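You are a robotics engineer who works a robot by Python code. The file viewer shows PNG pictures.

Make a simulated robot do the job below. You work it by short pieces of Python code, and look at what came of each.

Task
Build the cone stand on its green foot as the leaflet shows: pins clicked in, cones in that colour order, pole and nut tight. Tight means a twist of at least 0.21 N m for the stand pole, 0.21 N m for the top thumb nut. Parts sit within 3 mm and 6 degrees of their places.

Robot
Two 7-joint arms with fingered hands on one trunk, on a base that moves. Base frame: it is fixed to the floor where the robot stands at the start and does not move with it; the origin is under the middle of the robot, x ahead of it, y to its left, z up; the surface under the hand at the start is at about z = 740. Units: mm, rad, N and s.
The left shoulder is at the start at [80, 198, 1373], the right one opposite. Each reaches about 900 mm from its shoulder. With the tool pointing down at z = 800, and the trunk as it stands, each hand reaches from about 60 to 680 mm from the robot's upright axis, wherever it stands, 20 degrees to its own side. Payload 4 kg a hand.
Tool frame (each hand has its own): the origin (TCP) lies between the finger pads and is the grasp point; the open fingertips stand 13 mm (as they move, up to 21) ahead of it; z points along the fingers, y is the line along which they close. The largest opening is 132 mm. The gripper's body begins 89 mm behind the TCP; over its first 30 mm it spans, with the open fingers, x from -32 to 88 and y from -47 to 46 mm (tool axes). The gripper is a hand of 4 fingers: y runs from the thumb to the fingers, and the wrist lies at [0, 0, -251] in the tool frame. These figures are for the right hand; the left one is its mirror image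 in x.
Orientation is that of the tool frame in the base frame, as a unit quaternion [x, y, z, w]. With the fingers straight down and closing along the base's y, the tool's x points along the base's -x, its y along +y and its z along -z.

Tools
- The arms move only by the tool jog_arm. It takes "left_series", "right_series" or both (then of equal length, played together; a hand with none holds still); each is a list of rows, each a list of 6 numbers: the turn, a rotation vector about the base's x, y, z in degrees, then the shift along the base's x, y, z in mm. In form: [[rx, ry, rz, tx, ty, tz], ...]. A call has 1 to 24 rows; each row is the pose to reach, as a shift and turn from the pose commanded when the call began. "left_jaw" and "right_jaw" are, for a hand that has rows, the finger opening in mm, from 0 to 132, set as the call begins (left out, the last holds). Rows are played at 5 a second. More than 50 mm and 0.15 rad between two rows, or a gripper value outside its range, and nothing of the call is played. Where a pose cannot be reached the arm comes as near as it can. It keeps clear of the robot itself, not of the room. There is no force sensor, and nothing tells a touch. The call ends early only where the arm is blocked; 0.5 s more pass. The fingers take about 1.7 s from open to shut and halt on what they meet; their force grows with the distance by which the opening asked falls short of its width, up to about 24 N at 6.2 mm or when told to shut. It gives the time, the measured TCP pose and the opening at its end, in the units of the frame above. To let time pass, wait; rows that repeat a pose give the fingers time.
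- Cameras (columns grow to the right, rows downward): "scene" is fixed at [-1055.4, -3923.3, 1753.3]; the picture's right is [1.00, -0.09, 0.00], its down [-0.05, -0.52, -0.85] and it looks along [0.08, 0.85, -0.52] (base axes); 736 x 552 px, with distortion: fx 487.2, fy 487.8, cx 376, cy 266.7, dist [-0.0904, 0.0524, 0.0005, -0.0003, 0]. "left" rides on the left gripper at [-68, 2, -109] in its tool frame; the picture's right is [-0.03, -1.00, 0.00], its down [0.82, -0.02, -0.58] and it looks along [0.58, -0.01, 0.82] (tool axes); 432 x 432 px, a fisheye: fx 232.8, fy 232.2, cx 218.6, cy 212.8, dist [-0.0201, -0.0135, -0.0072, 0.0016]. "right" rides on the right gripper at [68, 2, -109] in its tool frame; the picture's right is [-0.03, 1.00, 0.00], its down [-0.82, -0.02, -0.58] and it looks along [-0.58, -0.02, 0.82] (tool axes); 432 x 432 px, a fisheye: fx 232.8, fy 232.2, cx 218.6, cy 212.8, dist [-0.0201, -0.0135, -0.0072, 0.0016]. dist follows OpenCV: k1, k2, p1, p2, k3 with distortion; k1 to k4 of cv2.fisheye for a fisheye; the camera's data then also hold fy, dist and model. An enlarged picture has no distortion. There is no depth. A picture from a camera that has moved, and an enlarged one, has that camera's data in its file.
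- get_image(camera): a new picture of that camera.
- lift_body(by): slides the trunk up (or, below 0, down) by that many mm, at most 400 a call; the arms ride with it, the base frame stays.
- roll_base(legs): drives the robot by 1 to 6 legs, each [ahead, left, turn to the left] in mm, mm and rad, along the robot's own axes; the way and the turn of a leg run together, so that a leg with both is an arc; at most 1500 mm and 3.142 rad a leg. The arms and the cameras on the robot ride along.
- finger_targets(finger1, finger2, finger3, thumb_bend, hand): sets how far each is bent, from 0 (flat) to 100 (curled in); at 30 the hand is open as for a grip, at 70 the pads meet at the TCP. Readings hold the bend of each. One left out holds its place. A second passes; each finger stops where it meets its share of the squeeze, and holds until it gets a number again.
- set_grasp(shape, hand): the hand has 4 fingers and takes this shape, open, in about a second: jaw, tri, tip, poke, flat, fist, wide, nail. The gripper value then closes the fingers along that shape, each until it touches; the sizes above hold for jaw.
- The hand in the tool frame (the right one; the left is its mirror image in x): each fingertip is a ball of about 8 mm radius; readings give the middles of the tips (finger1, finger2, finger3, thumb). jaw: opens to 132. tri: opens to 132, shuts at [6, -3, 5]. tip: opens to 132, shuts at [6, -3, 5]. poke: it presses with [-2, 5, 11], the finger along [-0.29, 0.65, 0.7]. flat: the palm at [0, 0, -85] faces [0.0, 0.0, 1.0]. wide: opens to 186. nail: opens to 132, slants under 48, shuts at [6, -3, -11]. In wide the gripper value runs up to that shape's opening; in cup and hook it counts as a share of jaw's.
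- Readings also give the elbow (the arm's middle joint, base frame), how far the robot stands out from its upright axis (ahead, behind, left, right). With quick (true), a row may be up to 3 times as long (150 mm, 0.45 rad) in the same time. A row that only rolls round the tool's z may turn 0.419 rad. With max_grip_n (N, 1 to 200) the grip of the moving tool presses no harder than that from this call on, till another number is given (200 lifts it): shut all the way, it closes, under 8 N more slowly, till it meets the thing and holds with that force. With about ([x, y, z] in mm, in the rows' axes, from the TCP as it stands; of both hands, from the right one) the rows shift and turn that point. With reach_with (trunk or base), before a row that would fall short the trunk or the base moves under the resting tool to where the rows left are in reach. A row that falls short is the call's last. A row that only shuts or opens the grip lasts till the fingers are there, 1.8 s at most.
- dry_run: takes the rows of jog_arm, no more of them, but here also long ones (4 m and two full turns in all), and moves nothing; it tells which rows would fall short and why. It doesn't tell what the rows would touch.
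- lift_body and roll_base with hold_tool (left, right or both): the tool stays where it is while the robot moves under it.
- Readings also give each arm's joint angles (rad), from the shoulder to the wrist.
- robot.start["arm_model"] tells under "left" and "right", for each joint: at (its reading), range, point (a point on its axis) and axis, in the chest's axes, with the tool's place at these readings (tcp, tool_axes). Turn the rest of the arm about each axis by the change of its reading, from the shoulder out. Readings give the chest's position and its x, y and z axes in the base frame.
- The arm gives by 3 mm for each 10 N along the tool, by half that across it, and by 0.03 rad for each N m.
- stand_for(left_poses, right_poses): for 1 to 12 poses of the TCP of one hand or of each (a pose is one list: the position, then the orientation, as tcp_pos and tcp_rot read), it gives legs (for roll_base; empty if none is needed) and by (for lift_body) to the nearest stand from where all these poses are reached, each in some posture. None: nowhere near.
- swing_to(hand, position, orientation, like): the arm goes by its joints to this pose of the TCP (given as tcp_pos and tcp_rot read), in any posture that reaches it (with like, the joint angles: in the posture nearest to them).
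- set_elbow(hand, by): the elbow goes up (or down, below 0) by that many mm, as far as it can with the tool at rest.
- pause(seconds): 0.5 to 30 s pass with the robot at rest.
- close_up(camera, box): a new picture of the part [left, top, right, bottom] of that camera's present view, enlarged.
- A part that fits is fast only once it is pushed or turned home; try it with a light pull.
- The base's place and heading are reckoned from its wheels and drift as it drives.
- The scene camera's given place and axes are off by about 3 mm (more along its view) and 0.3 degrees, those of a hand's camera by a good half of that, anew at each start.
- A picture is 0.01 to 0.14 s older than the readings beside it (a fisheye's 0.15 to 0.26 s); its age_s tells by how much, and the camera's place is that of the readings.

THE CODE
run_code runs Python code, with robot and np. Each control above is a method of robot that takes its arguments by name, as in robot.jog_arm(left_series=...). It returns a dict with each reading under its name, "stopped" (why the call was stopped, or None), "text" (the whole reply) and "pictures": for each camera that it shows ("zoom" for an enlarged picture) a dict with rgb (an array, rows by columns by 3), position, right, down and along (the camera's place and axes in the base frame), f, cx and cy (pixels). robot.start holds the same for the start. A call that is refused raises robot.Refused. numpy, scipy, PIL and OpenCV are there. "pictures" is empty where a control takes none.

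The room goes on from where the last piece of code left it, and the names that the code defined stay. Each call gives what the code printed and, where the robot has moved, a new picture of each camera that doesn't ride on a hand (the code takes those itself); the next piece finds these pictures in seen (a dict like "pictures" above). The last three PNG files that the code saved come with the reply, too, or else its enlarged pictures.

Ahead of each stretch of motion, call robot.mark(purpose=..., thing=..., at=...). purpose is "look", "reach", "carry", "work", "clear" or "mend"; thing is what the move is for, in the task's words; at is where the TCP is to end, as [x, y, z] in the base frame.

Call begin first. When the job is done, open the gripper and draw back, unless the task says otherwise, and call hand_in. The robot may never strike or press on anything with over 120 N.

Request:
begin()

```text
The code runs in /workdir/runs/start0.
time: 0.0
left_tcp_pos: [415.1, 329.9, 965.0]
left_tcp_rot: [0.0, 1.0, 0.0, 0.0]
left_finger_gap: 131.8
left_shape: jaw
left_bend: [30.0, 30.0, 30.0, 30.0]
left_fingertips: [[-17.6, 74.4, 5.1], [18.2, 74.6, 5.4], [17.8, -73.8, 5.2], [-17.8, -74.1, 5.4]]
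left_joint angles: [0.375, -0.552, 1.379, 1.103, 0.986, -2.503, 2.182]
left_elbow: [134.2, 218.3, 1146.0]
right_tcp_pos: [383.9, -59.7, 1034.8]
right_tcp_rot: [-0.001, 1.0, 0.0, -0.001]
right_finger_gap: 131.7
right_shape: jaw
right_bend: [30.0, 30.0, 30.0, 30.0]
right_fingertips: [[17.8, 73.4, 6.1], [-18.4, 74.1, 5.1], [-17.7, -74.7, 4.6], [18.3, -73.5, 5.0]]
right_joint angles: [-0.426, -0.714, 1.641, 1.134, 1.847, 2.861, 0.702]
right_elbow: [121.6, -178.1, 1172.1]
trunk travel left (down, up): [-783.0, 57.0]
robot x, y, heading: [0.3, 3.4, 0.002]
stands out: [509.0, 275.0, 413.0, 317.0]
chest position: [1.4, 0.6, 1373.3]
chest axes: [[1.0, 0.0, -0.0013], [0.0, 1.0, -0.0005], [0.0013, 0.0005, 1.0]]
at 0 s; pictures: scene
```

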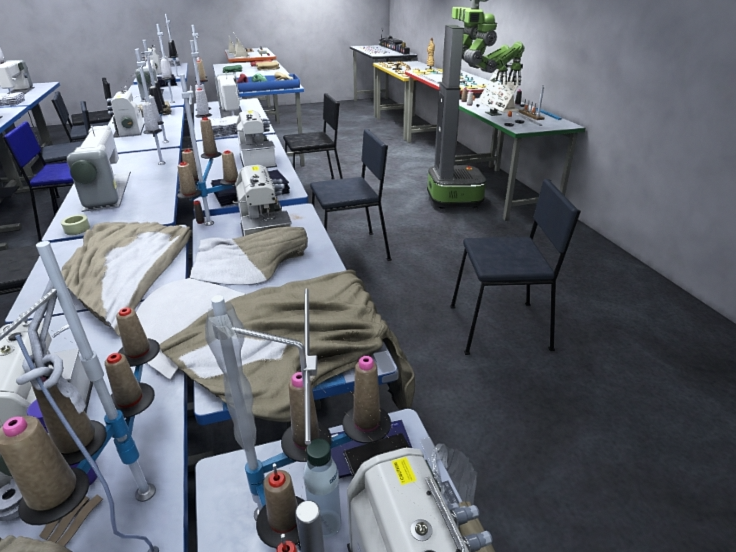

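```python
from PIL import Image
print(robot.start.keys())
print(robot.start['arm_model'])
def save(p,name,scale=1):
    im=Image.fromarray(p['rgb'])
    if scale!=1: im=im.resize((int(im.width*scale),int(im.height*scale)),Image.LANCZOS)
    im.save(name)
z=robot.close_up(camera='scene',box=[450,50,590,155])
save(z['pictures']['zoom'],'z.png')
L=robot.get_image(camera='left');R=robot.get_image(camera='right')
print(L['text'])
print({k:v for k,v in L['pictures']['left'].items() if k!='rgb'})
save(L['pictures']['left'],'l.png',2);save(R['pictures']['right'],'r.png',2)
```

```text
dict_keys(['stopped', 'text', 'time', 'left_tcp_pos', 'left_tcp_rot', 'left_finger_gap', 'left_shape', 'left_bend', 'left_fingertips', 'left_joint angles', 'left_elbow', 'right_tcp_pos', 'right_tcp_rot', 'right_finger_gap', 'right_shape', 'right_bend', 'right_fingertips', 'right_joint angles', 'right_elbow', 'trunk travel left (down, up)', 'robot x, y, heading', 'stands out', 'chest position', 'chest axes', 'pictures', 'arm_model'])
{'left': {'at': [0.37577, -0.55187, 1.37933, 1.10357, 0.98594, -2.50228, 2.18079], 'range': [[-1.8675, 1.8675], [-1.15192, 2.16421], [-0.45379, 1.65806], [0.03491, 2.56563], [-2.86234, 2.86234], [-2.86234, 2.86234], [-3.00197, 3.00197]], 'point': [[78.1, 196.8, 100.4], [78.2, 196.8, 0.3], [-3.5, 164.6, -142.8], [134.3, 219.0, -229.7], [231.1, 257.2, -228.9], [411.6, 328.4, -155.5], [411.8, 328.5, -225.5]], 'axis': [[-0.0013, -0.0005, 1.0], [0.367, -0.9302, 0.0], [0.367, -0.9302, 0.0], [0.367, -0.9302, 0.0], [-0.8701, -0.3433, -0.3537], [-0.4973, -0.7102, 0.4984], [-0.002, -0.0011, 1.0]], 'slides': [False, False, False, False, False, False, False], 'tcp': [412.1, 328.7, -406.8], 'tool_axes': [[-1.0, 0.0003, -0.002], [0.0003, 1.0, 0.0011], [0.002, 0.0011, -1.0]]}, 'right':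 {'at': [-0.42534, -0.71419, 1.64061, 1.13394, 1.84656, 2.86025, 0.70127], 'range': [[-1.8675, 1.8675], [-1.15192, 2.16421], [-0.45379, 1.65806], [0.03491, 2.56563], [-2.86234, 2.86234], [-2.86234, 2.86234], [-3.00197, 3.00197]], 'point': [[78.1, -198.3, 100.2], [78.2, -198.2, 0.1], [-21.8, -243.5, -126.9], [120.3, -179.2, -198.8], [214.2, -136.6, -184.5], [380.9, -61.1, -86.6], [381.0, -61.1, -156.6]], 'axis': [[0.0013, 0.0005, -1.0], [0.4126, -0.9109, 0.0001], [0.4126, -0.9109, 0.0001], [0.4126, -0.9109, 0.0001], [0.8032, 0.3639, 0.4716], [0.6624, 0.5589, -0.4988], [0.0016, 0.0005, -1.0]], 'slides': [False, False, False, False, False, False, False], 'tcp': [381.3, -61.0, -338.0], 'tool_axes': [[-1.0, 0.0, -0.0016], [0.0, 1.0, 0.0005], [0.0016, 0.0005, -1.0]]}}
taken
{'position': array([ 482.2,  333.2, 1073. ]), 'right': array([ 2.420e-02, -9.997e-01,  1.000e-04]), 'down': array([-0.8157, -0.0197,  0.5782]), 'along': array([-0.578, -0.014, -0.816]), 'f': 232.8, 'cx': 218.6, 'cy': 212.8, 'fy': 232.2, 'dist': array([-0.0201, -0.0135, -0.0072,  0.0016]), 'model': 'fisheye', 'age_s': 0.205}
at 0 s; pictures: z.png, l.png, r.png
```

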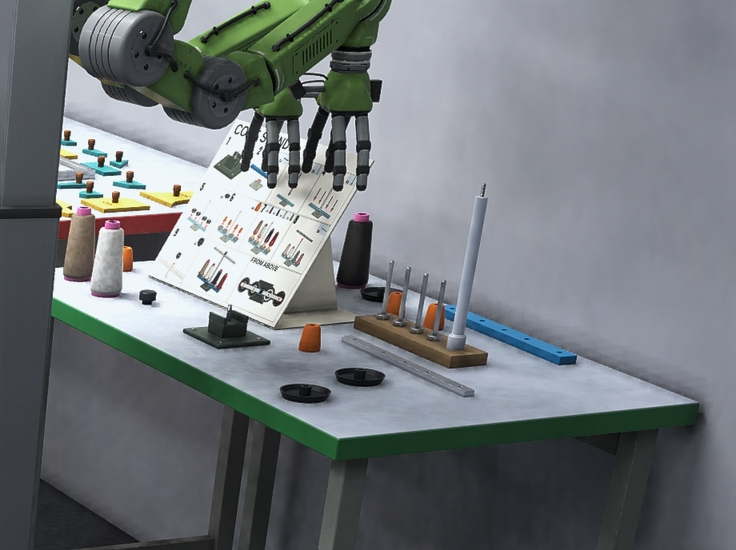

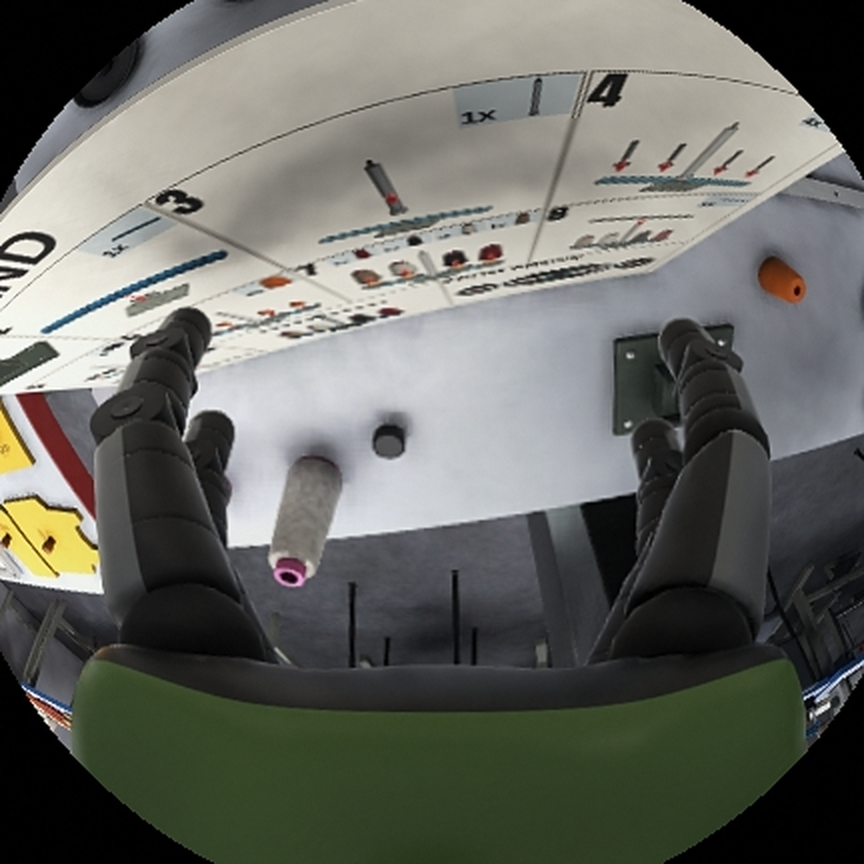

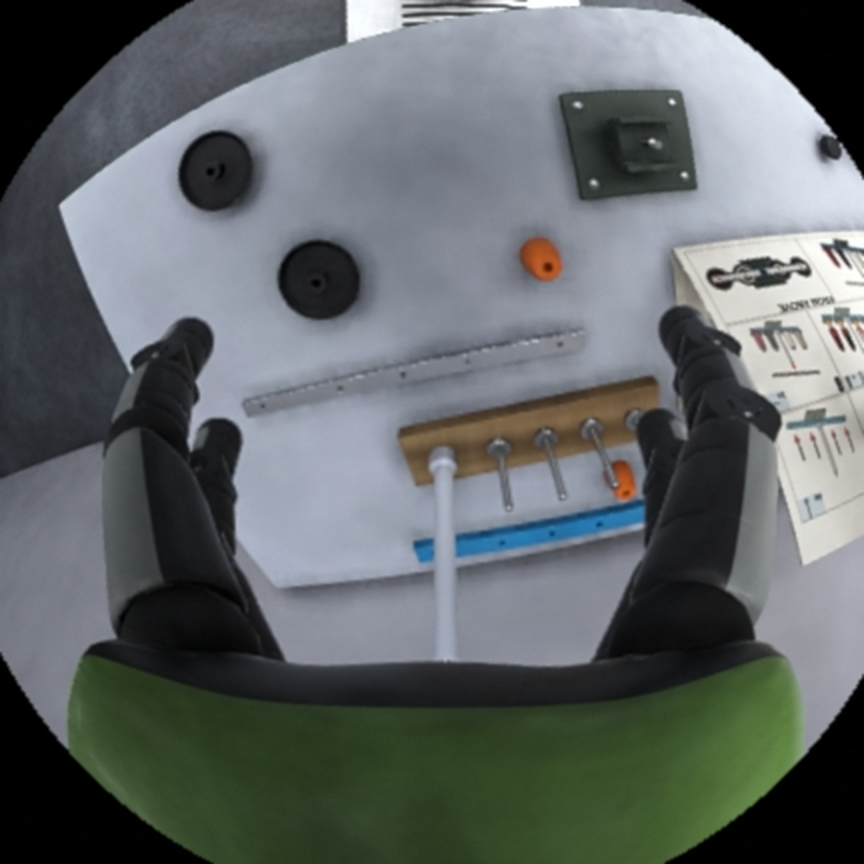

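```python
z=robot.close_up(camera='scene',box=[474,68,530,118])
save(z['pictures']['zoom'],'z.png',1.5)
print(z['pictures']['zoom']['rgb'].shape, {k:v for k,v in z['pictures']['zoom'].items() if k!='rgb'})
z=robot.close_up(camera='right',box=[320,100,432,300])
p=z['pictures']['zoom'];print(p['rgb'].shape)
Image.fromarray(p['rgb']).rotate(180).resize((p['rgb'].shape[1]*2,p['rgb'].shape[0]*2),Image.LANCZOS).save('r.png')
z=robot.close_up(camera='left',box=[140,40,400,200])
save(z['pictures']['zoom'],'l.png',2)
```

```text
(550, 736, 3) {'position': array([-1055.4, -3923.3,  1753.3]), 'right': array([ 0.9961, -0.0887,  0.    ]), 'down': array([-0.0462, -0.5187, -0.8537]), 'along': array([ 0.0757,  0.8503, -0.5208]), 'f': 5099.8, 'cx': -975.4, 'cy': 2124.3, 'age_s': 0.038}
(432, 432, 3)
at 0 s; pictures: z.png, r.png, l.png
```

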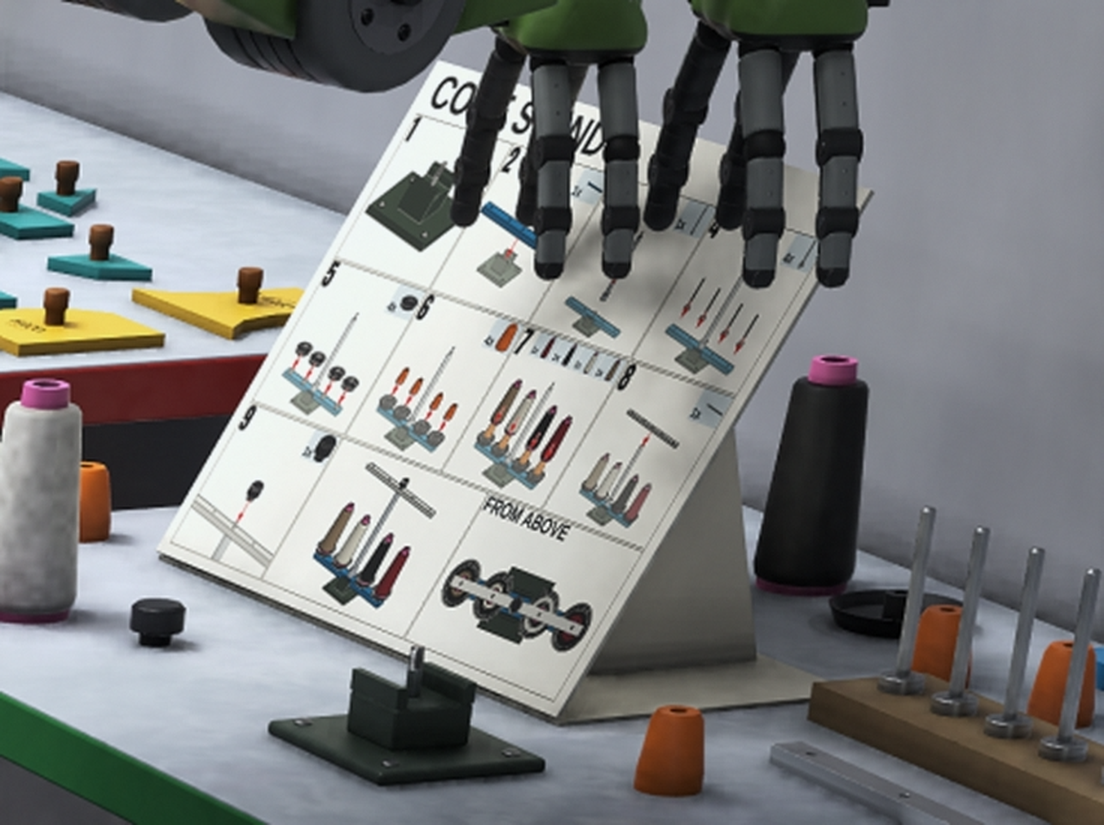

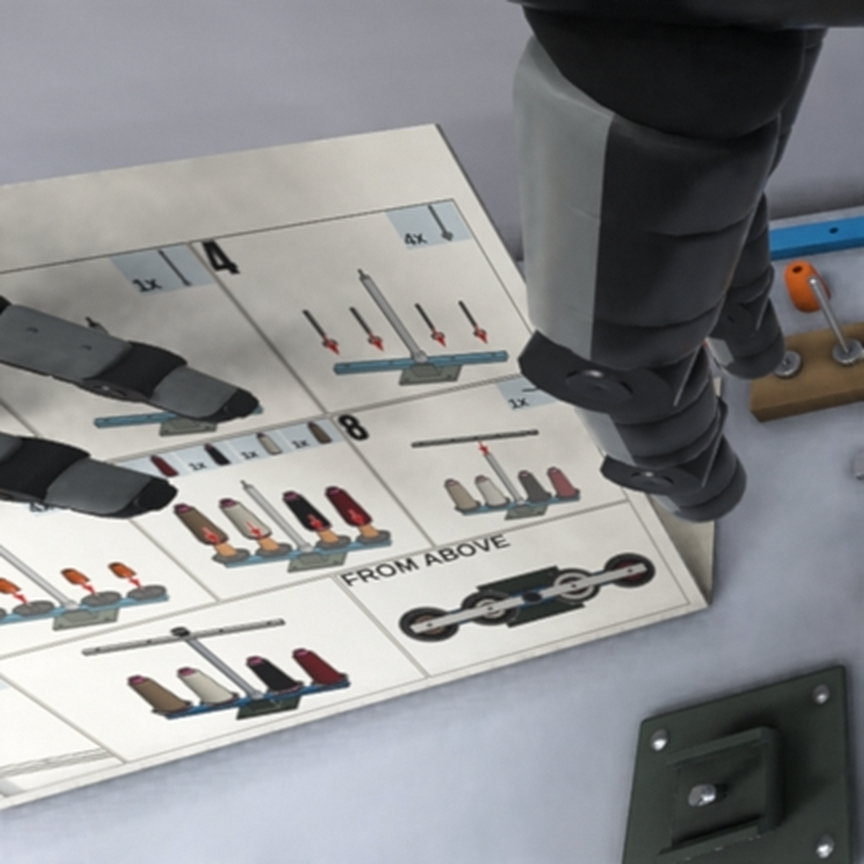

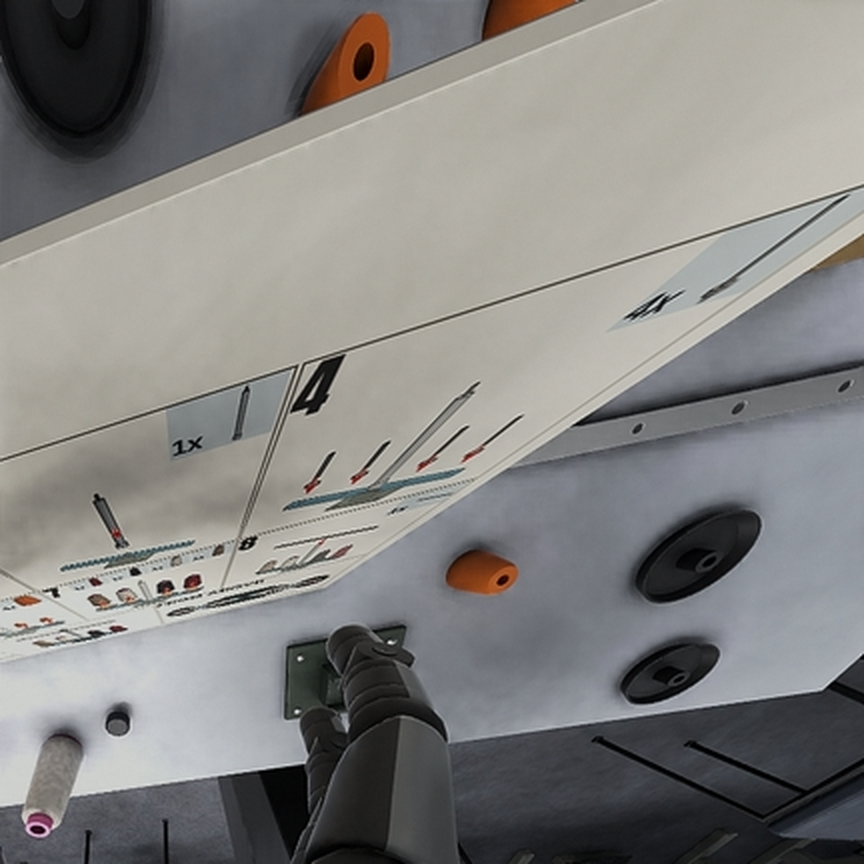

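```python
def cu(cam,box,name=None,scale=1,rot=0):
    z=robot.close_up(camera=cam,box=[int(b) for b in box]); p=z['pictures']['zoom']
    if name:
        im=Image.fromarray(p['rgb'])
        if rot: im=im.rotate(rot)
        if scale!=1: im=im.resize((int(im.width*scale),int(im.height*scale)),Image.LANCZOS)
        im.save(name)
    return p
S1=cu('scene',[455,75,511,117],'a.png',1.5)
S2=cu('scene',[505,80,565,125],'b.png',1.5)
S3=cu('scene',[490,100,550,145],'c.png',1.5)
```

```text
at 0 s; pictures: a.png, b.png, c.png
```

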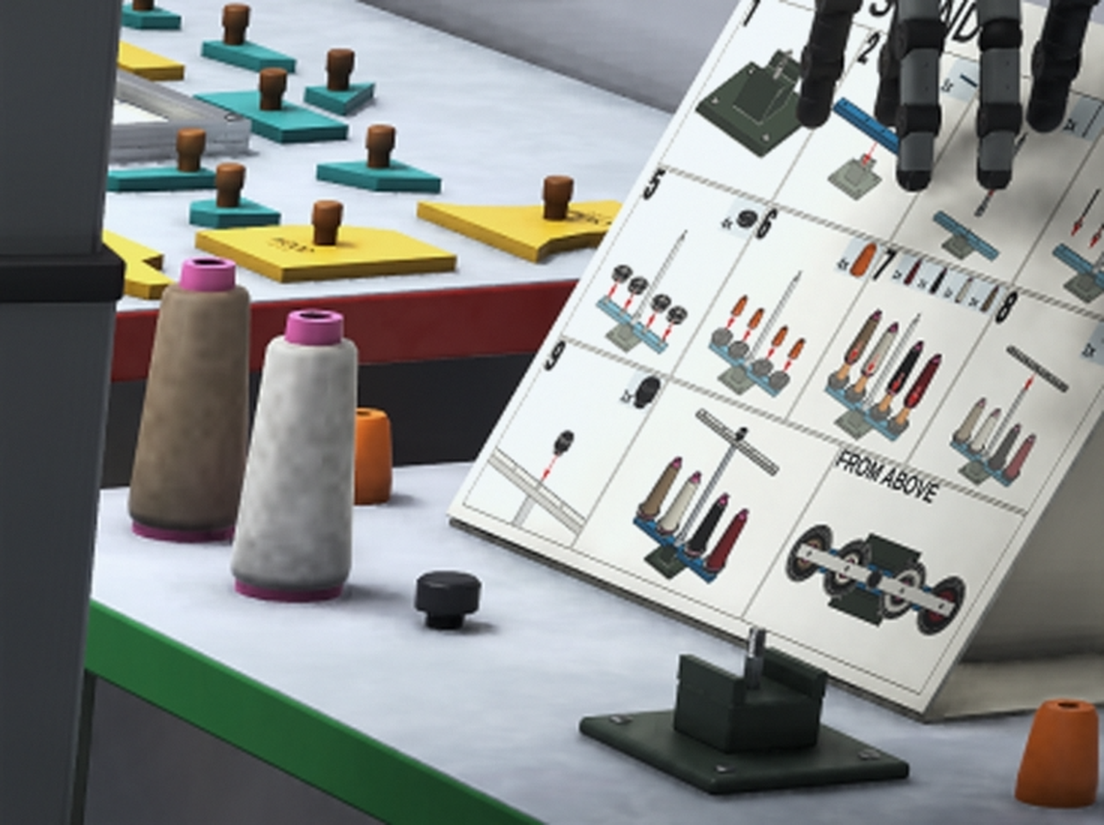

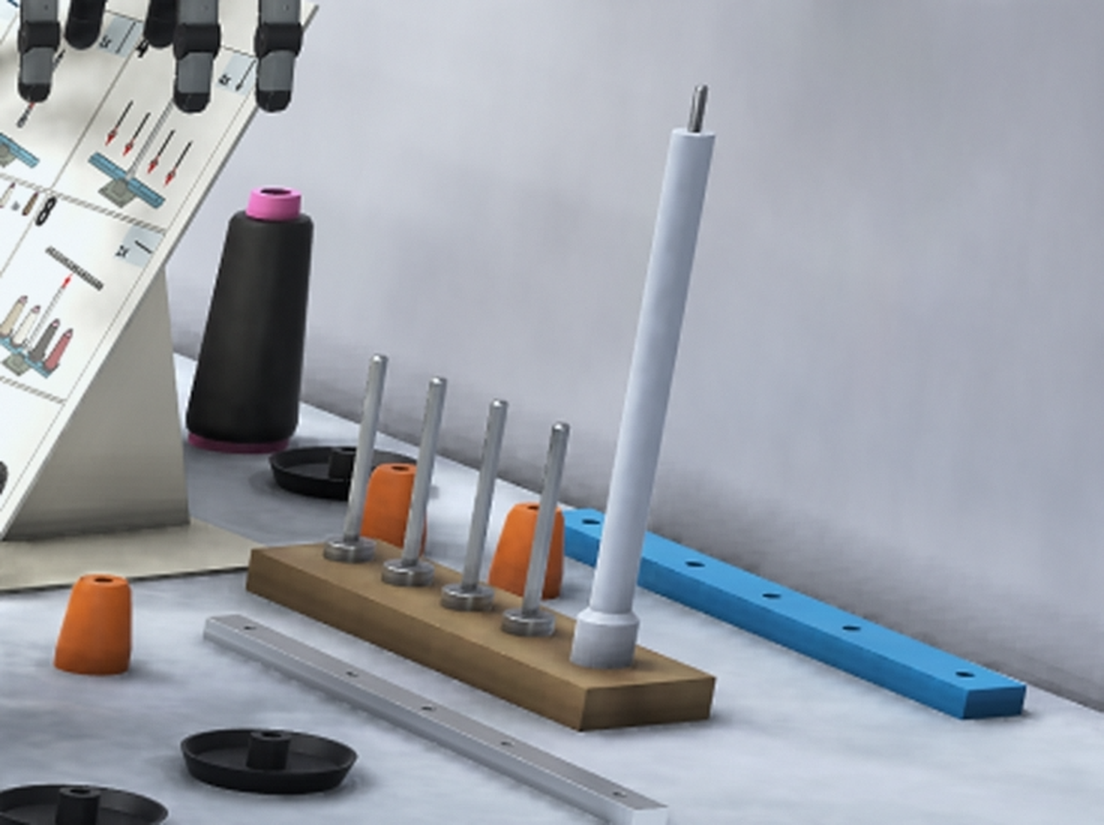

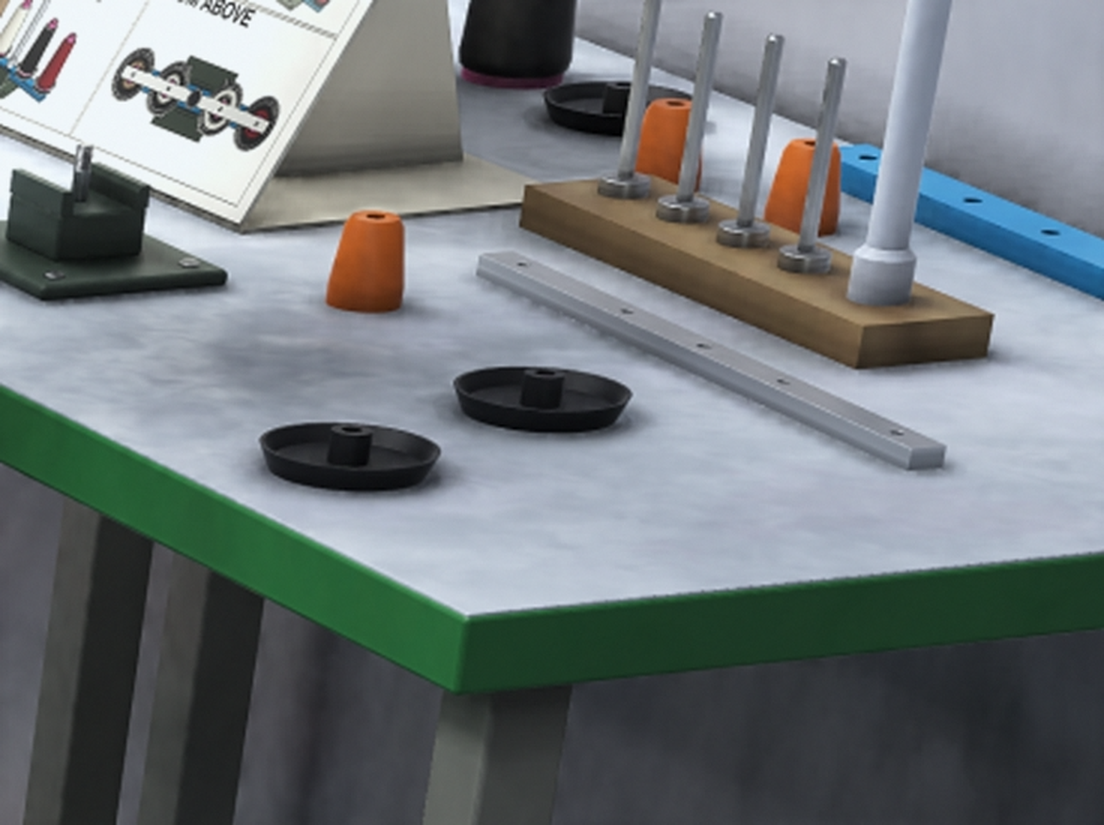

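```python
import cv2
from scipy.spatial.transform import Rotation as Ro
from PIL import ImageDraw
np.set_printoptions(precision=2,suppress=True)
def camR(p): 
    M=np.array([p['right'],p['down'],p['along']],float)
    u,s,vt=np.linalg.svd(M); return u@vt
def proj(p,X):
    X=np.asarray(X,float); sh=X.shape[:-1]
    c=(X.reshape(-1,3)-p['position'])@camR(p).T
    f=p['f'];fy=p.get('fy',f)
    if p.get('model')=='fisheye':
        r=np.hypot(c[:,0],c[:,1]); th=np.arctan2(r,c[:,2]);k=p['dist']
        td=th*(1+k[0]*th**2+k[1]*th**4+k[2]*th**6+k[3]*th**8)
        x=c[:,0]/(r+1e-9)*td;y=c[:,1]/(r+1e-9)*td
        x[th>1.3]=1e3
    else:
        z=np.where(c[:,2]>1,c[:,2],1e-3)
        x=c[:,0]/z;y=c[:,1]/z
        if 'dist' in p:
            k=p['dist'];r2=x*x+y*y;d=1+k[0]*r2+k[1]*r2**2+k[4]*r2**3
            x,y=x*d+2*k[2]*x*y+k[3]*(r2+2*x*x), y*d+k[2]*(r2+2*y*y)+2*k[3]*x*y
    return np.stack([f*x+p['cx'],fy*y+p['cy']],-1).reshape(sh+(2,))
def ray(p,uv):
    f=p['f'];fy=p.get('fy',f)
    x=(uv[0]-p['cx'])/f;y=(uv[1]-p['cy'])/fy
    if p.get('model')=='fisheye':
        td=np.hypot(x,y);th=td;k=p['dist']
        for i in range(30): th=td/(1+k[0]*th**2+k[1]*th**4+k[2]*th**6+k[3]*th**8)
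        d=np.array([x/td*np.sin(th),y/td*np.sin(th),np.cos(th)])
    else:
        if 'dist' in p:
            x,y=cv2.undistortPoints(np.array([[[x,y]]],float),np.eye(3),np.array(p['dist'],float))[0,0]
        d=np.array([x,y,1.]);d/=np.linalg.norm(d)
    return np.array(p['position'],float),camR(p).T@d
def hit(p,uv,z):
    o,d=ray(p,uv);return o+d*(z-o[2])/d[2]
def tri(*obs):
    A=np.zeros((3,3));b=np.zeros(3);rs=[]
    for p,uv in obs:
        o,d=ray(p,uv);M=np.eye(3)-np.outer(d,d);A+=M;b+=M@o;rs.append((o,M))
    X=np.linalg.solve(A,b)
    return X,np.array([np.linalg.norm(M@(X-o)) for o,M in rs])
def ortho(p,x0,x1,y0,y1,z,s=1.0,name=None,grid=50):
    # picture: up = +x, right = -y
    xs=np.arange(x1,x0,-1/s);ys=np.arange(y1,y0,-1/s)
    X,Y=np.meshgrid(xs,ys,indexing='ij')
    uv=proj(p,np.stack([X,Y,np.full_like(X,z)],-1)).astype(np.float32)
    im=cv2.remap(p['rgb'],uv[...,0],uv[...,1],cv2.INTER_CUBIC)
    im=Image.fromarray(im)
    if grid:
        d=ImageDraw.Draw(im,'RGBA')
        for x in np.arange(np.ceil(x0/grid)*grid,x1,grid):
            d.line([(0,(x1-x)*s),(im.width,(x1-x)*s)],fill=(255,0,0,70));d.text((2,(x1-x)*s),str(int(x)),fill=(255,255,0,255))
        for y in np.arange(np.ceil(y0/grid)*grid,y1,grid):
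            d.line([((y1-y)*s,0),((y1-y)*s,im.height)],fill=(255,0,0,70));d.text(((y1-y)*s+2,2),str(int(y)),fill=(255,255,0,255))
    if name: im.save(name)
    return im
L0=L['pictures']['left'];R0=R['pictures']['right']
ortho(R0,100,800,-450,550,740,1.2,'a.png');ortho(L0,100,800,-300,800,740,1.1,'b.png')
print(R0['position'],R0['along'])
p=cu('left',[0,0,216,130],'c.png',2)
```

```text
[ 315.6  -58.9 1143.8] [ 0.58 -0.01 -0.82]
at 0 s; pictures: a.png, b.png, c.png
```

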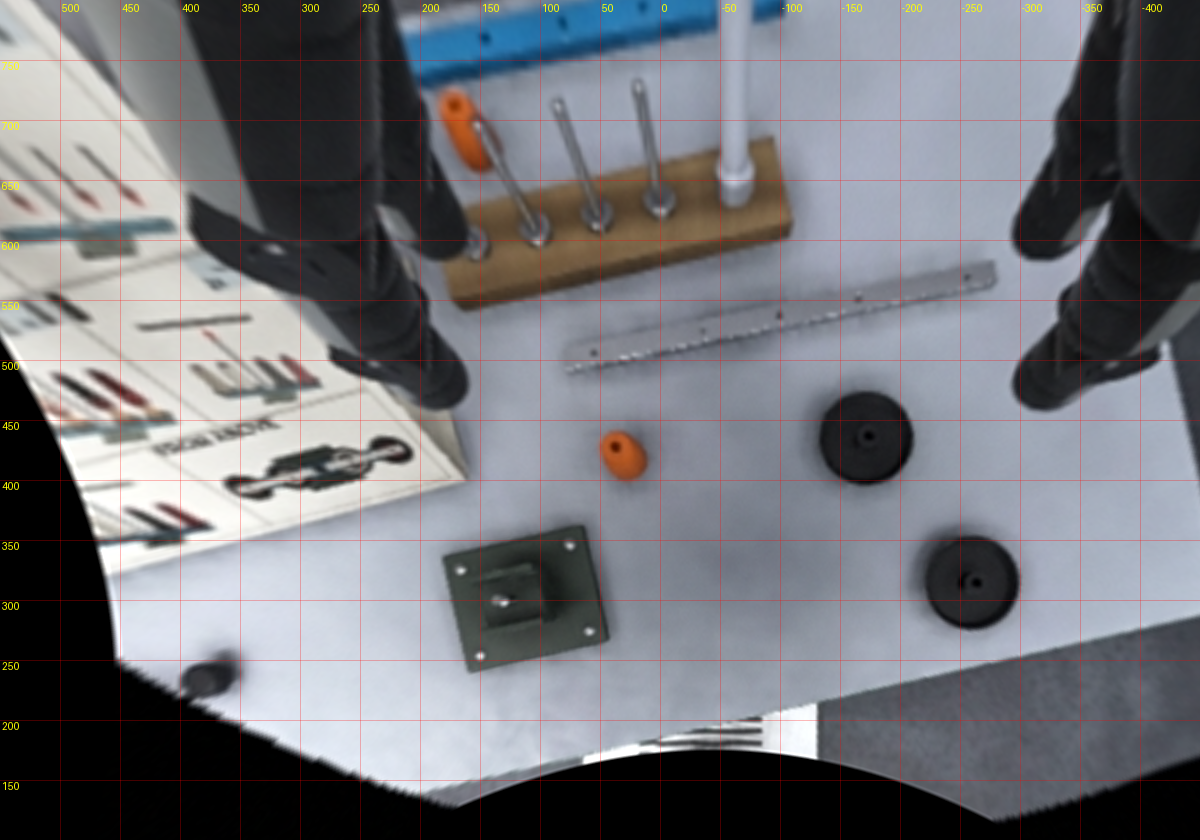

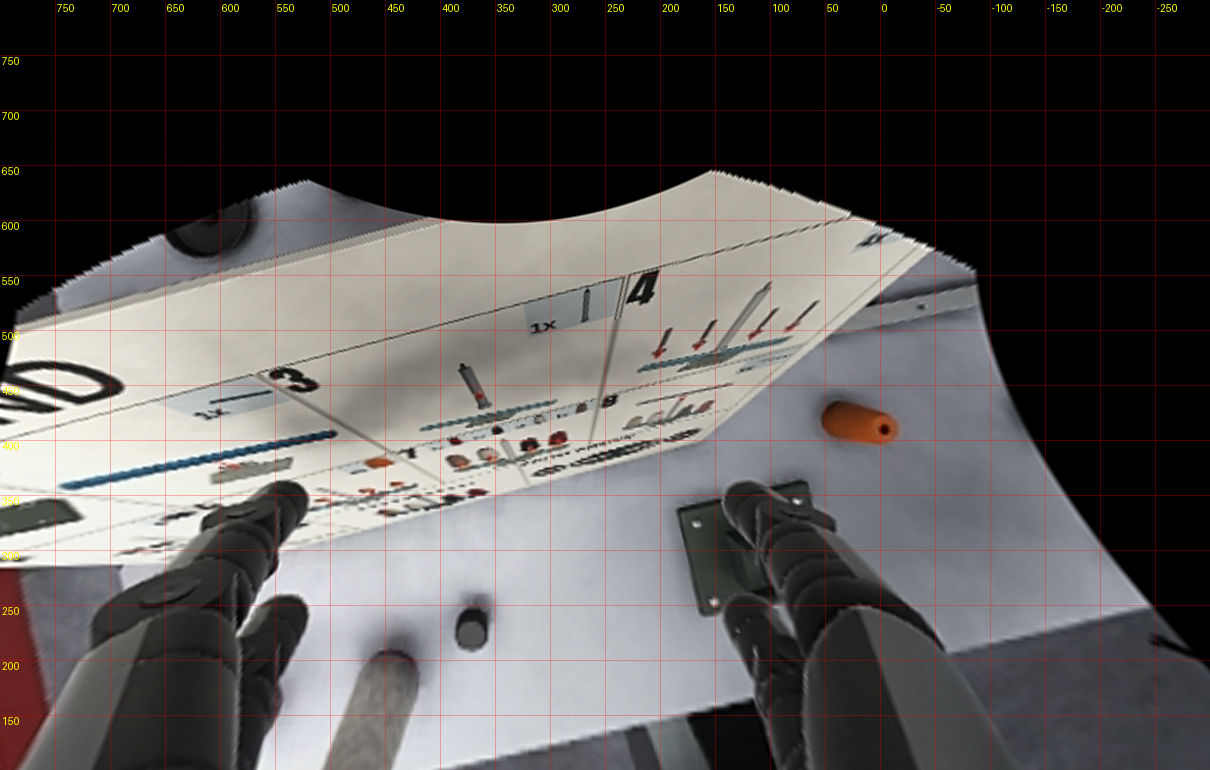

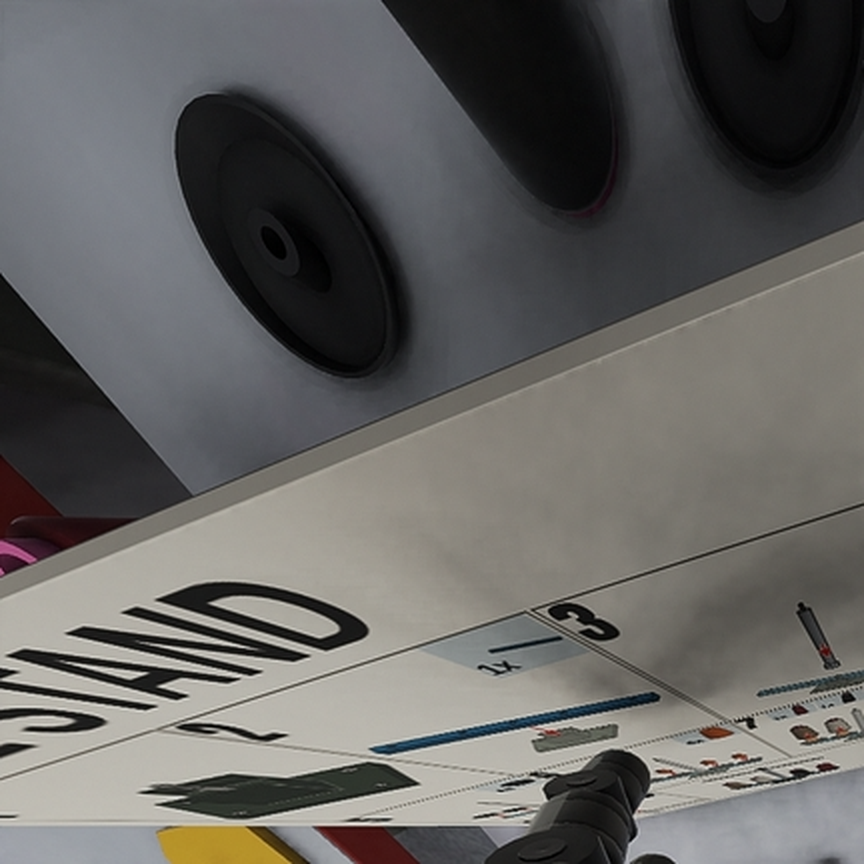

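```python
print({k:v for k,v in p.items() if k!='rgb'})
La=p
Lb=cu('left',[100,0,330,100]);print({k:v for k,v in Lb.items() if k!='rgb'})
Lc=cu('left',[0,60,130,300]);print({k:v for k,v in Lc.items() if k!='rgb'})
save(Lb,'a.png',2);save(Lc,'b.png',2)
ortho(La,300,800,200,800,740,1.6,'c.png')
```

```text
{'position': array([ 482.2,  333.2, 1073. ]), 'right': array([ 0.02, -1.  ,  0.  ]), 'down': array([-0.82, -0.02,  0.58]), 'along': array([-0.58, -0.01, -0.82]), 'f': 202.5, 'cx': 434.1, 'cy': 434.1, 'age_s': 0.205}
{'position': array([ 482.2,  333.2, 1073. ]), 'right': array([ 0.02, -1.  ,  0.  ]), 'down': array([-0.82, -0.02,  0.58]), 'along': array([-0.58, -0.01, -0.82]), 'f': 231.5, 'cx': 226.1, 'cy': 480.9, 'age_s': 0.205}
{'position': array([ 482.2,  333.2, 1073. ]), 'right': array([ 0.02, -1.  ,  0.  ]), 'down': array([-0.82, -0.02,  0.58]), 'along': array([-0.58, -0.01, -0.82]), 'f': 153.7, 'cx': 329.4, 'cy': 329.4, 'age_s': 0.205}
at 0 s; pictures: a.png, b.png, c.png
```

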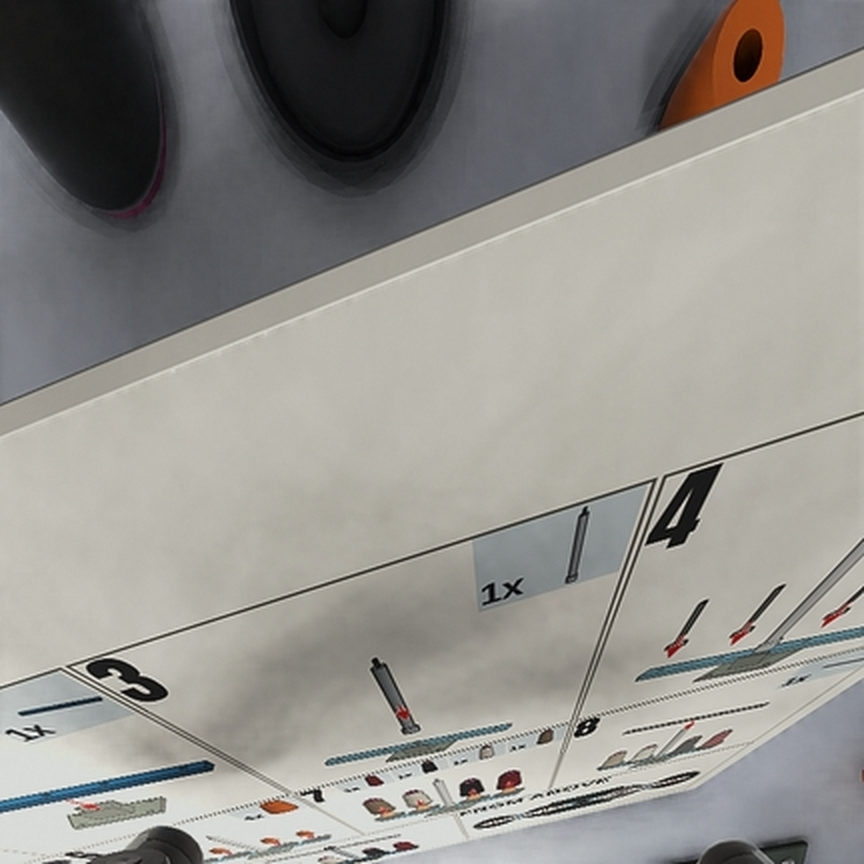

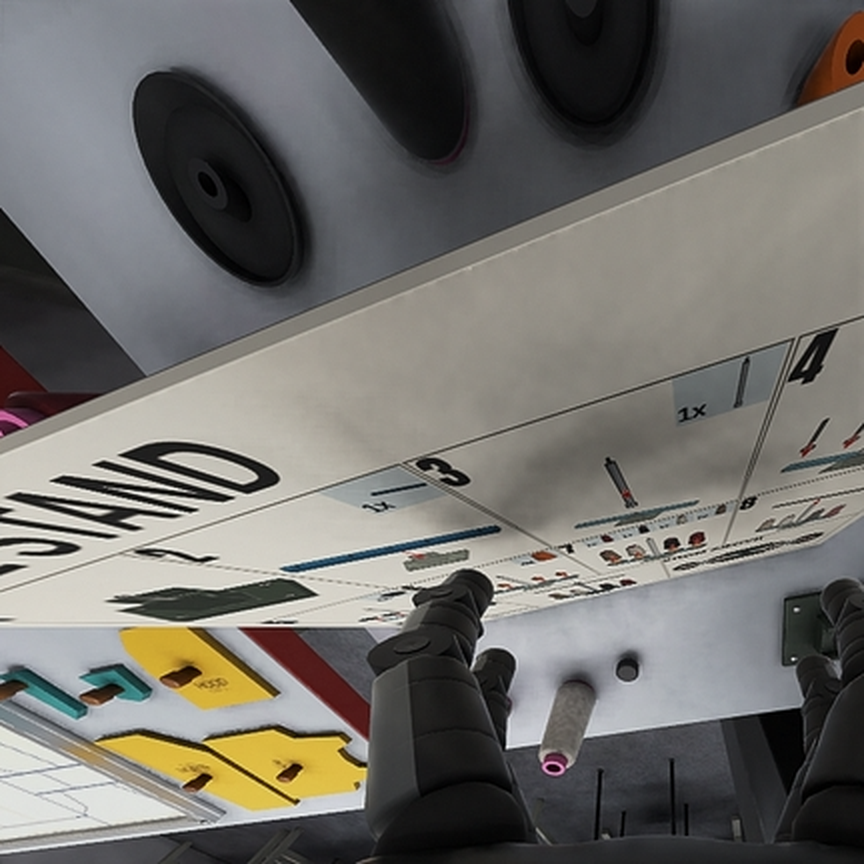

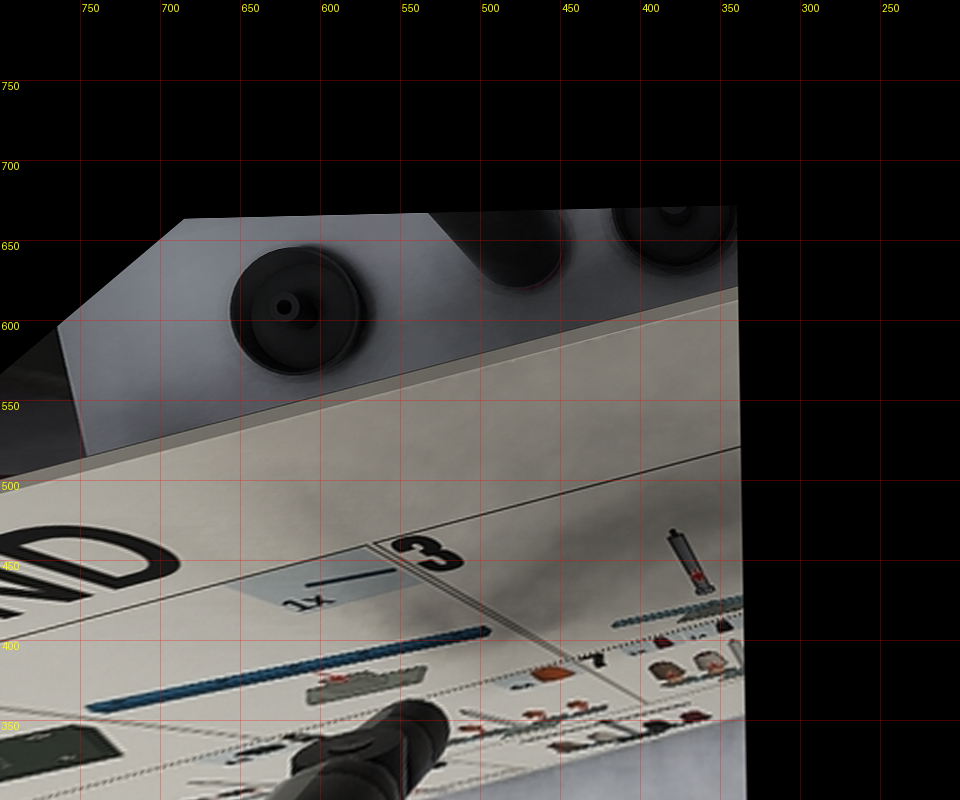

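```python
Ra=cu('right',[270,35,360,110],'a.png',2)
Rb=cu('right',[190,170,340,300],'b.png',2)
Rc=cu('right',[110,130,310,230],'c.png',2)
for q in (Ra,Rb,Rc): print(q['f'],q['cx'],q['cy'])
```

```text
547.4 -127.5 698.1
578.2 75.1 147.3
444.0 237.3 288.6
at 0 s; pictures: a.png, b.png, c.png
```

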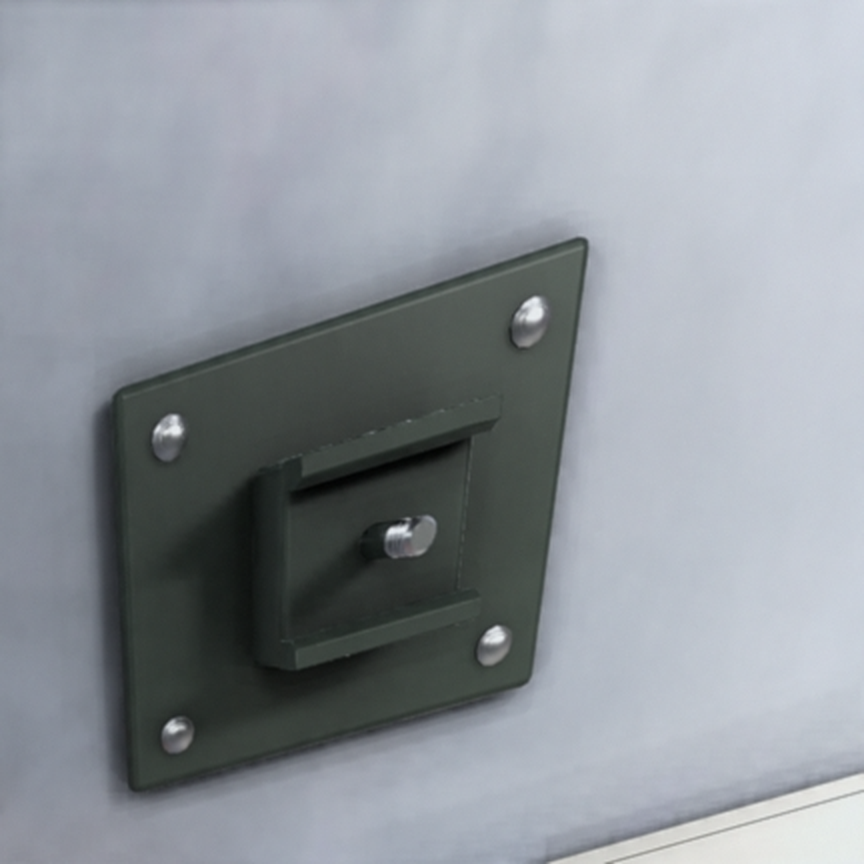

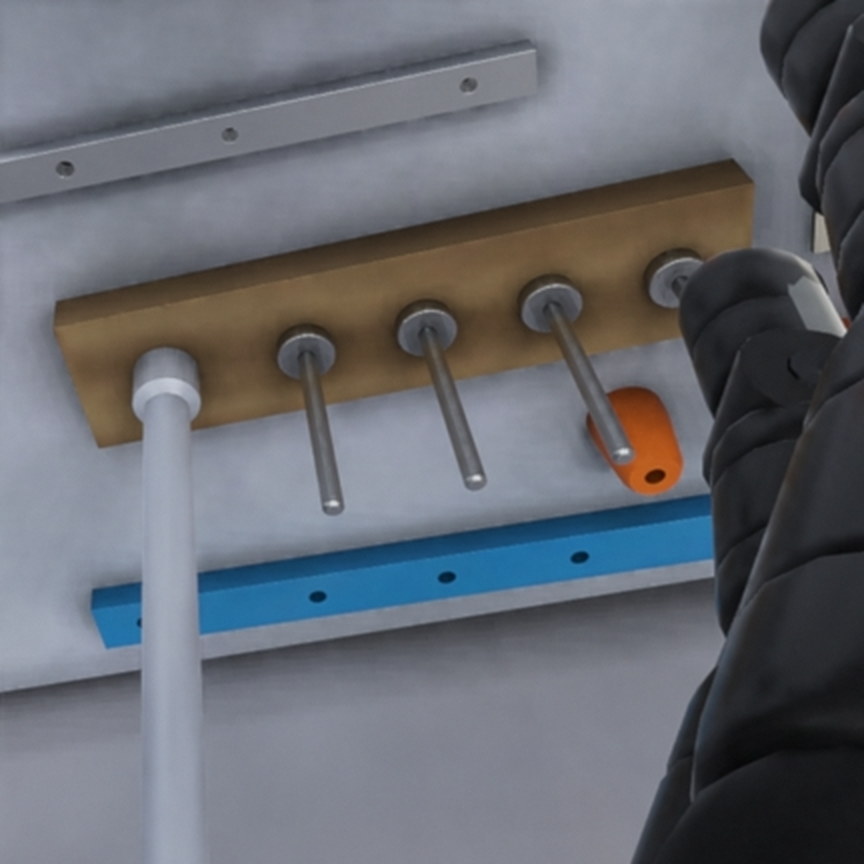

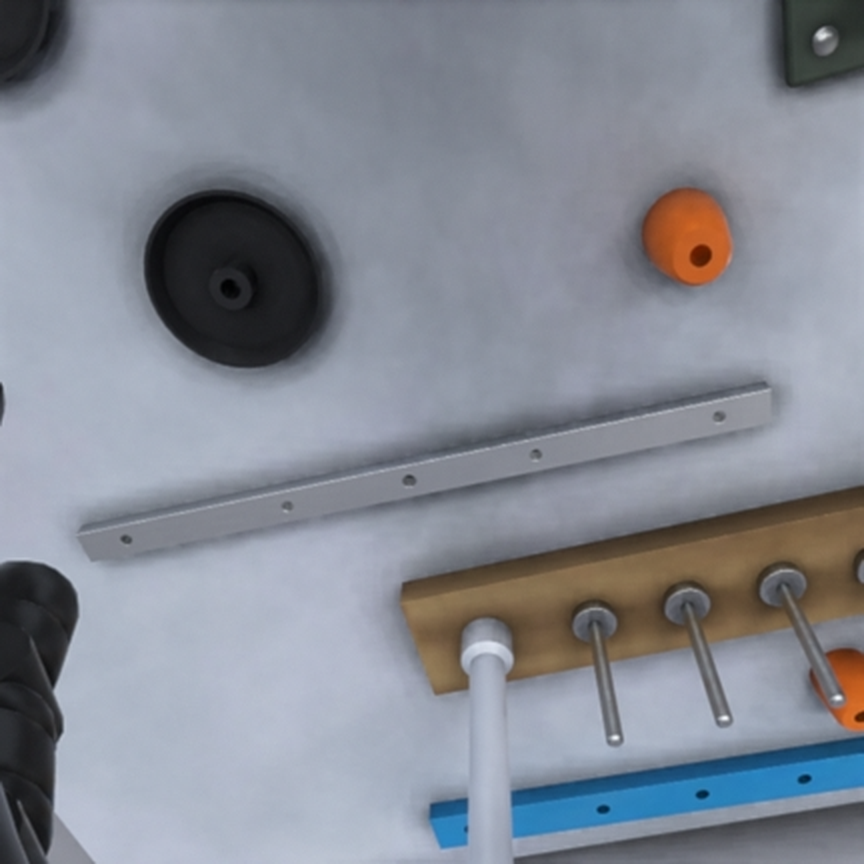

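```python
def P(u,v,s): return ((u+.5)/s-.5,(v+.5)/s-.5)
pairs={
'blue2':((S2,P(851,628,1.5)),(Rb,P(318,597,2))),
'blue3':((S2,P(771,596,1.5)),(Rb,P(447,577,2))),
'blue4':((S2,P(695,564,1.5)),(Rb,P(580,557,2))),
'pin1':((S2,P(560,426,1.5)),(Rb,P(333,507,2))),
'pin2':((S2,P(499,403,1.5)),(Rb,P(476,481,2))),
'pin3':((S2,P(438,380,1.5)),(Rb,P(623,455,2))),
'or2':((S2,P(537,507,1.5)),(Rb,P(655,476,2))),
'or1':((S2,P(103,579,1.5)),(Rc,P(700,256,2))),
'g1':((S2,P(619,794,1.5)),(Rc,P(125,539,2))),
'g2':((S2,P(506,743,1.5)),(Rc,P(287,506,2))),
'g3':((S2,P(428,708,1.5)),(Rc,P(409,481,2))),
'g4':((S2,P(351,674,1.5)),(Rc,P(535,455,2))),
'g5':((S2,P(248,628,1.5)),(Rc,P(719,416,2))),
'd1':((S2,P(270,734,1.5)),(Rc,P(230,288,2))),
'rack1':((S2,P(584,687,1.5)),(Rb,P(55,326,2))),
'rack2':((S2,P(716,676,1.5)),(Rb,P(98,446,2))),
'rack3':((S2,P(251,549,1.5)),(Rb,P(753,182,2))),
'stud':((S1,P(757,629,1.5)),(Ra,P(421,533,2))),
'f1':((S1,P(723,769,1.5)),(Ra,P(170,437,2))),
'f2':((S1,P(869,753,1.5)),(Ra,P(177,735,2))),
'f3':((S1,P(620,720,1.5)),(Ra,P(531,321,2))),
}
for k,o in pairs.items():
    X,r=tri(*o);print(k,X,r, hit(*o[1],740))
```

```text
blue2 [777.62  13.84 755.13] [1.32 1.32] [797.73  16.71 740.  ]
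blue3 [764.28  77.03 755.11] [1.38 1.38] [783.9   82.51 740.  ]
blue4 [751.68 140.35 755.21] [1.14 1.14] [770.53 148.43 740.  ]
pin1 [611.65  -2.21 854.54] [1.22 1.22] [731.29  20.24 740.  ]
pin2 [600.74  46.39 854.33] [1.05 1.05] [715.39  88.11 740.  ]
pin3 [589.22  94.4  854.68] [1.23 1.23] [700.09 155.5  740.  ]
or2 [671.48 149.51 781.69] [1.2 1.2] [714.29 173.78 740.  ]
or1 [415.96  28.63 781.24] [1.68 1.68] [429.22  38.11 740.  ]
g1 [ 562.68 -248.75  750.86] [1.12 1.12] [ 570.84 -254.54  740.  ]
g2 [ 544.4  -160.6   751.16] [1.38 1.38] [ 552.51 -163.98  740.  ]
g3 [531.48 -97.21 751.06] [1.44 1.44] [539.22 -98.68 740.  ]
g4 [518.2  -34.05 751.09] [1.75 1.75] [525.88 -33.73 740.  ]
g5 [499.7   53.92 750.96] [1.74 1.74] [506.74  56.78 740.  ]
d1 [ 430.77 -166.96  759.12] [1.33 1.33] [ 437.9  -172.84  740.  ]
rack1 [ 599.97 -105.42  761.  ] [0.94 0.94] [ 616.78 -108.22  740.  ]
rack2 [667.9  -91.27 760.78] [0.58 0.58] [687.84 -93.15 740.  ]
rack3 [538.12 164.18 760.95] [1.62 1.62] [552.19 176.32 740.  ]
stud [300.49 111.4  795.3 ] [1.46 1.46] [299.65 137.65 740.  ]
f1 [275.75  59.11 747.74] [1.73 1.73] [276.62  60.69 740.  ]
f2 [346.08  74.35 749.71] [1.61 1.61] [348.38  77.05 740.  ]
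f3 [255.32 149.1  747.58] [1.51 1.51] [255.59 152.27 740.  ]
at 0 s; pictures: none, as the robot has not moved
```

```python
Sa=cu('scene',[420,0,560,105],'a.png',1.5)
Sb=cu('scene',[400,90,600,240],'b.png',1.5)
for k in ['left_poses']:
    pass
print(robot.dry_run(right_series=[[0,0,0,380,137,-280]])['text'])
print(robot.stand_for(right_poses=[[764,77,755,0,1,0,0],[300,111,790,0,1,0,0],[300,111,1040,0,1,0,0]])['text'])
```

```text
right hand would fall short: row 1 (row 1: the arm is stretched; short by 178.0 mm and 0.0 rad; no clear posture reaches the last pose from here; it does with the base 200.0 mm ahead and 0.0 to the left and the trunk moved by -150.0; with reach_with the robot looks for a place from which the rows are in reach)
right fingertips at the last pose, as now bent (base frame): [[745.0, 151.0, 750.0], [781.0, 151.0, 750.0], [781.0, 3.0, 750.0], [745.0, 3.0, 750.0]]
legs: None
by: None
at 0 s; pictures: scene, a.png, b.png
```

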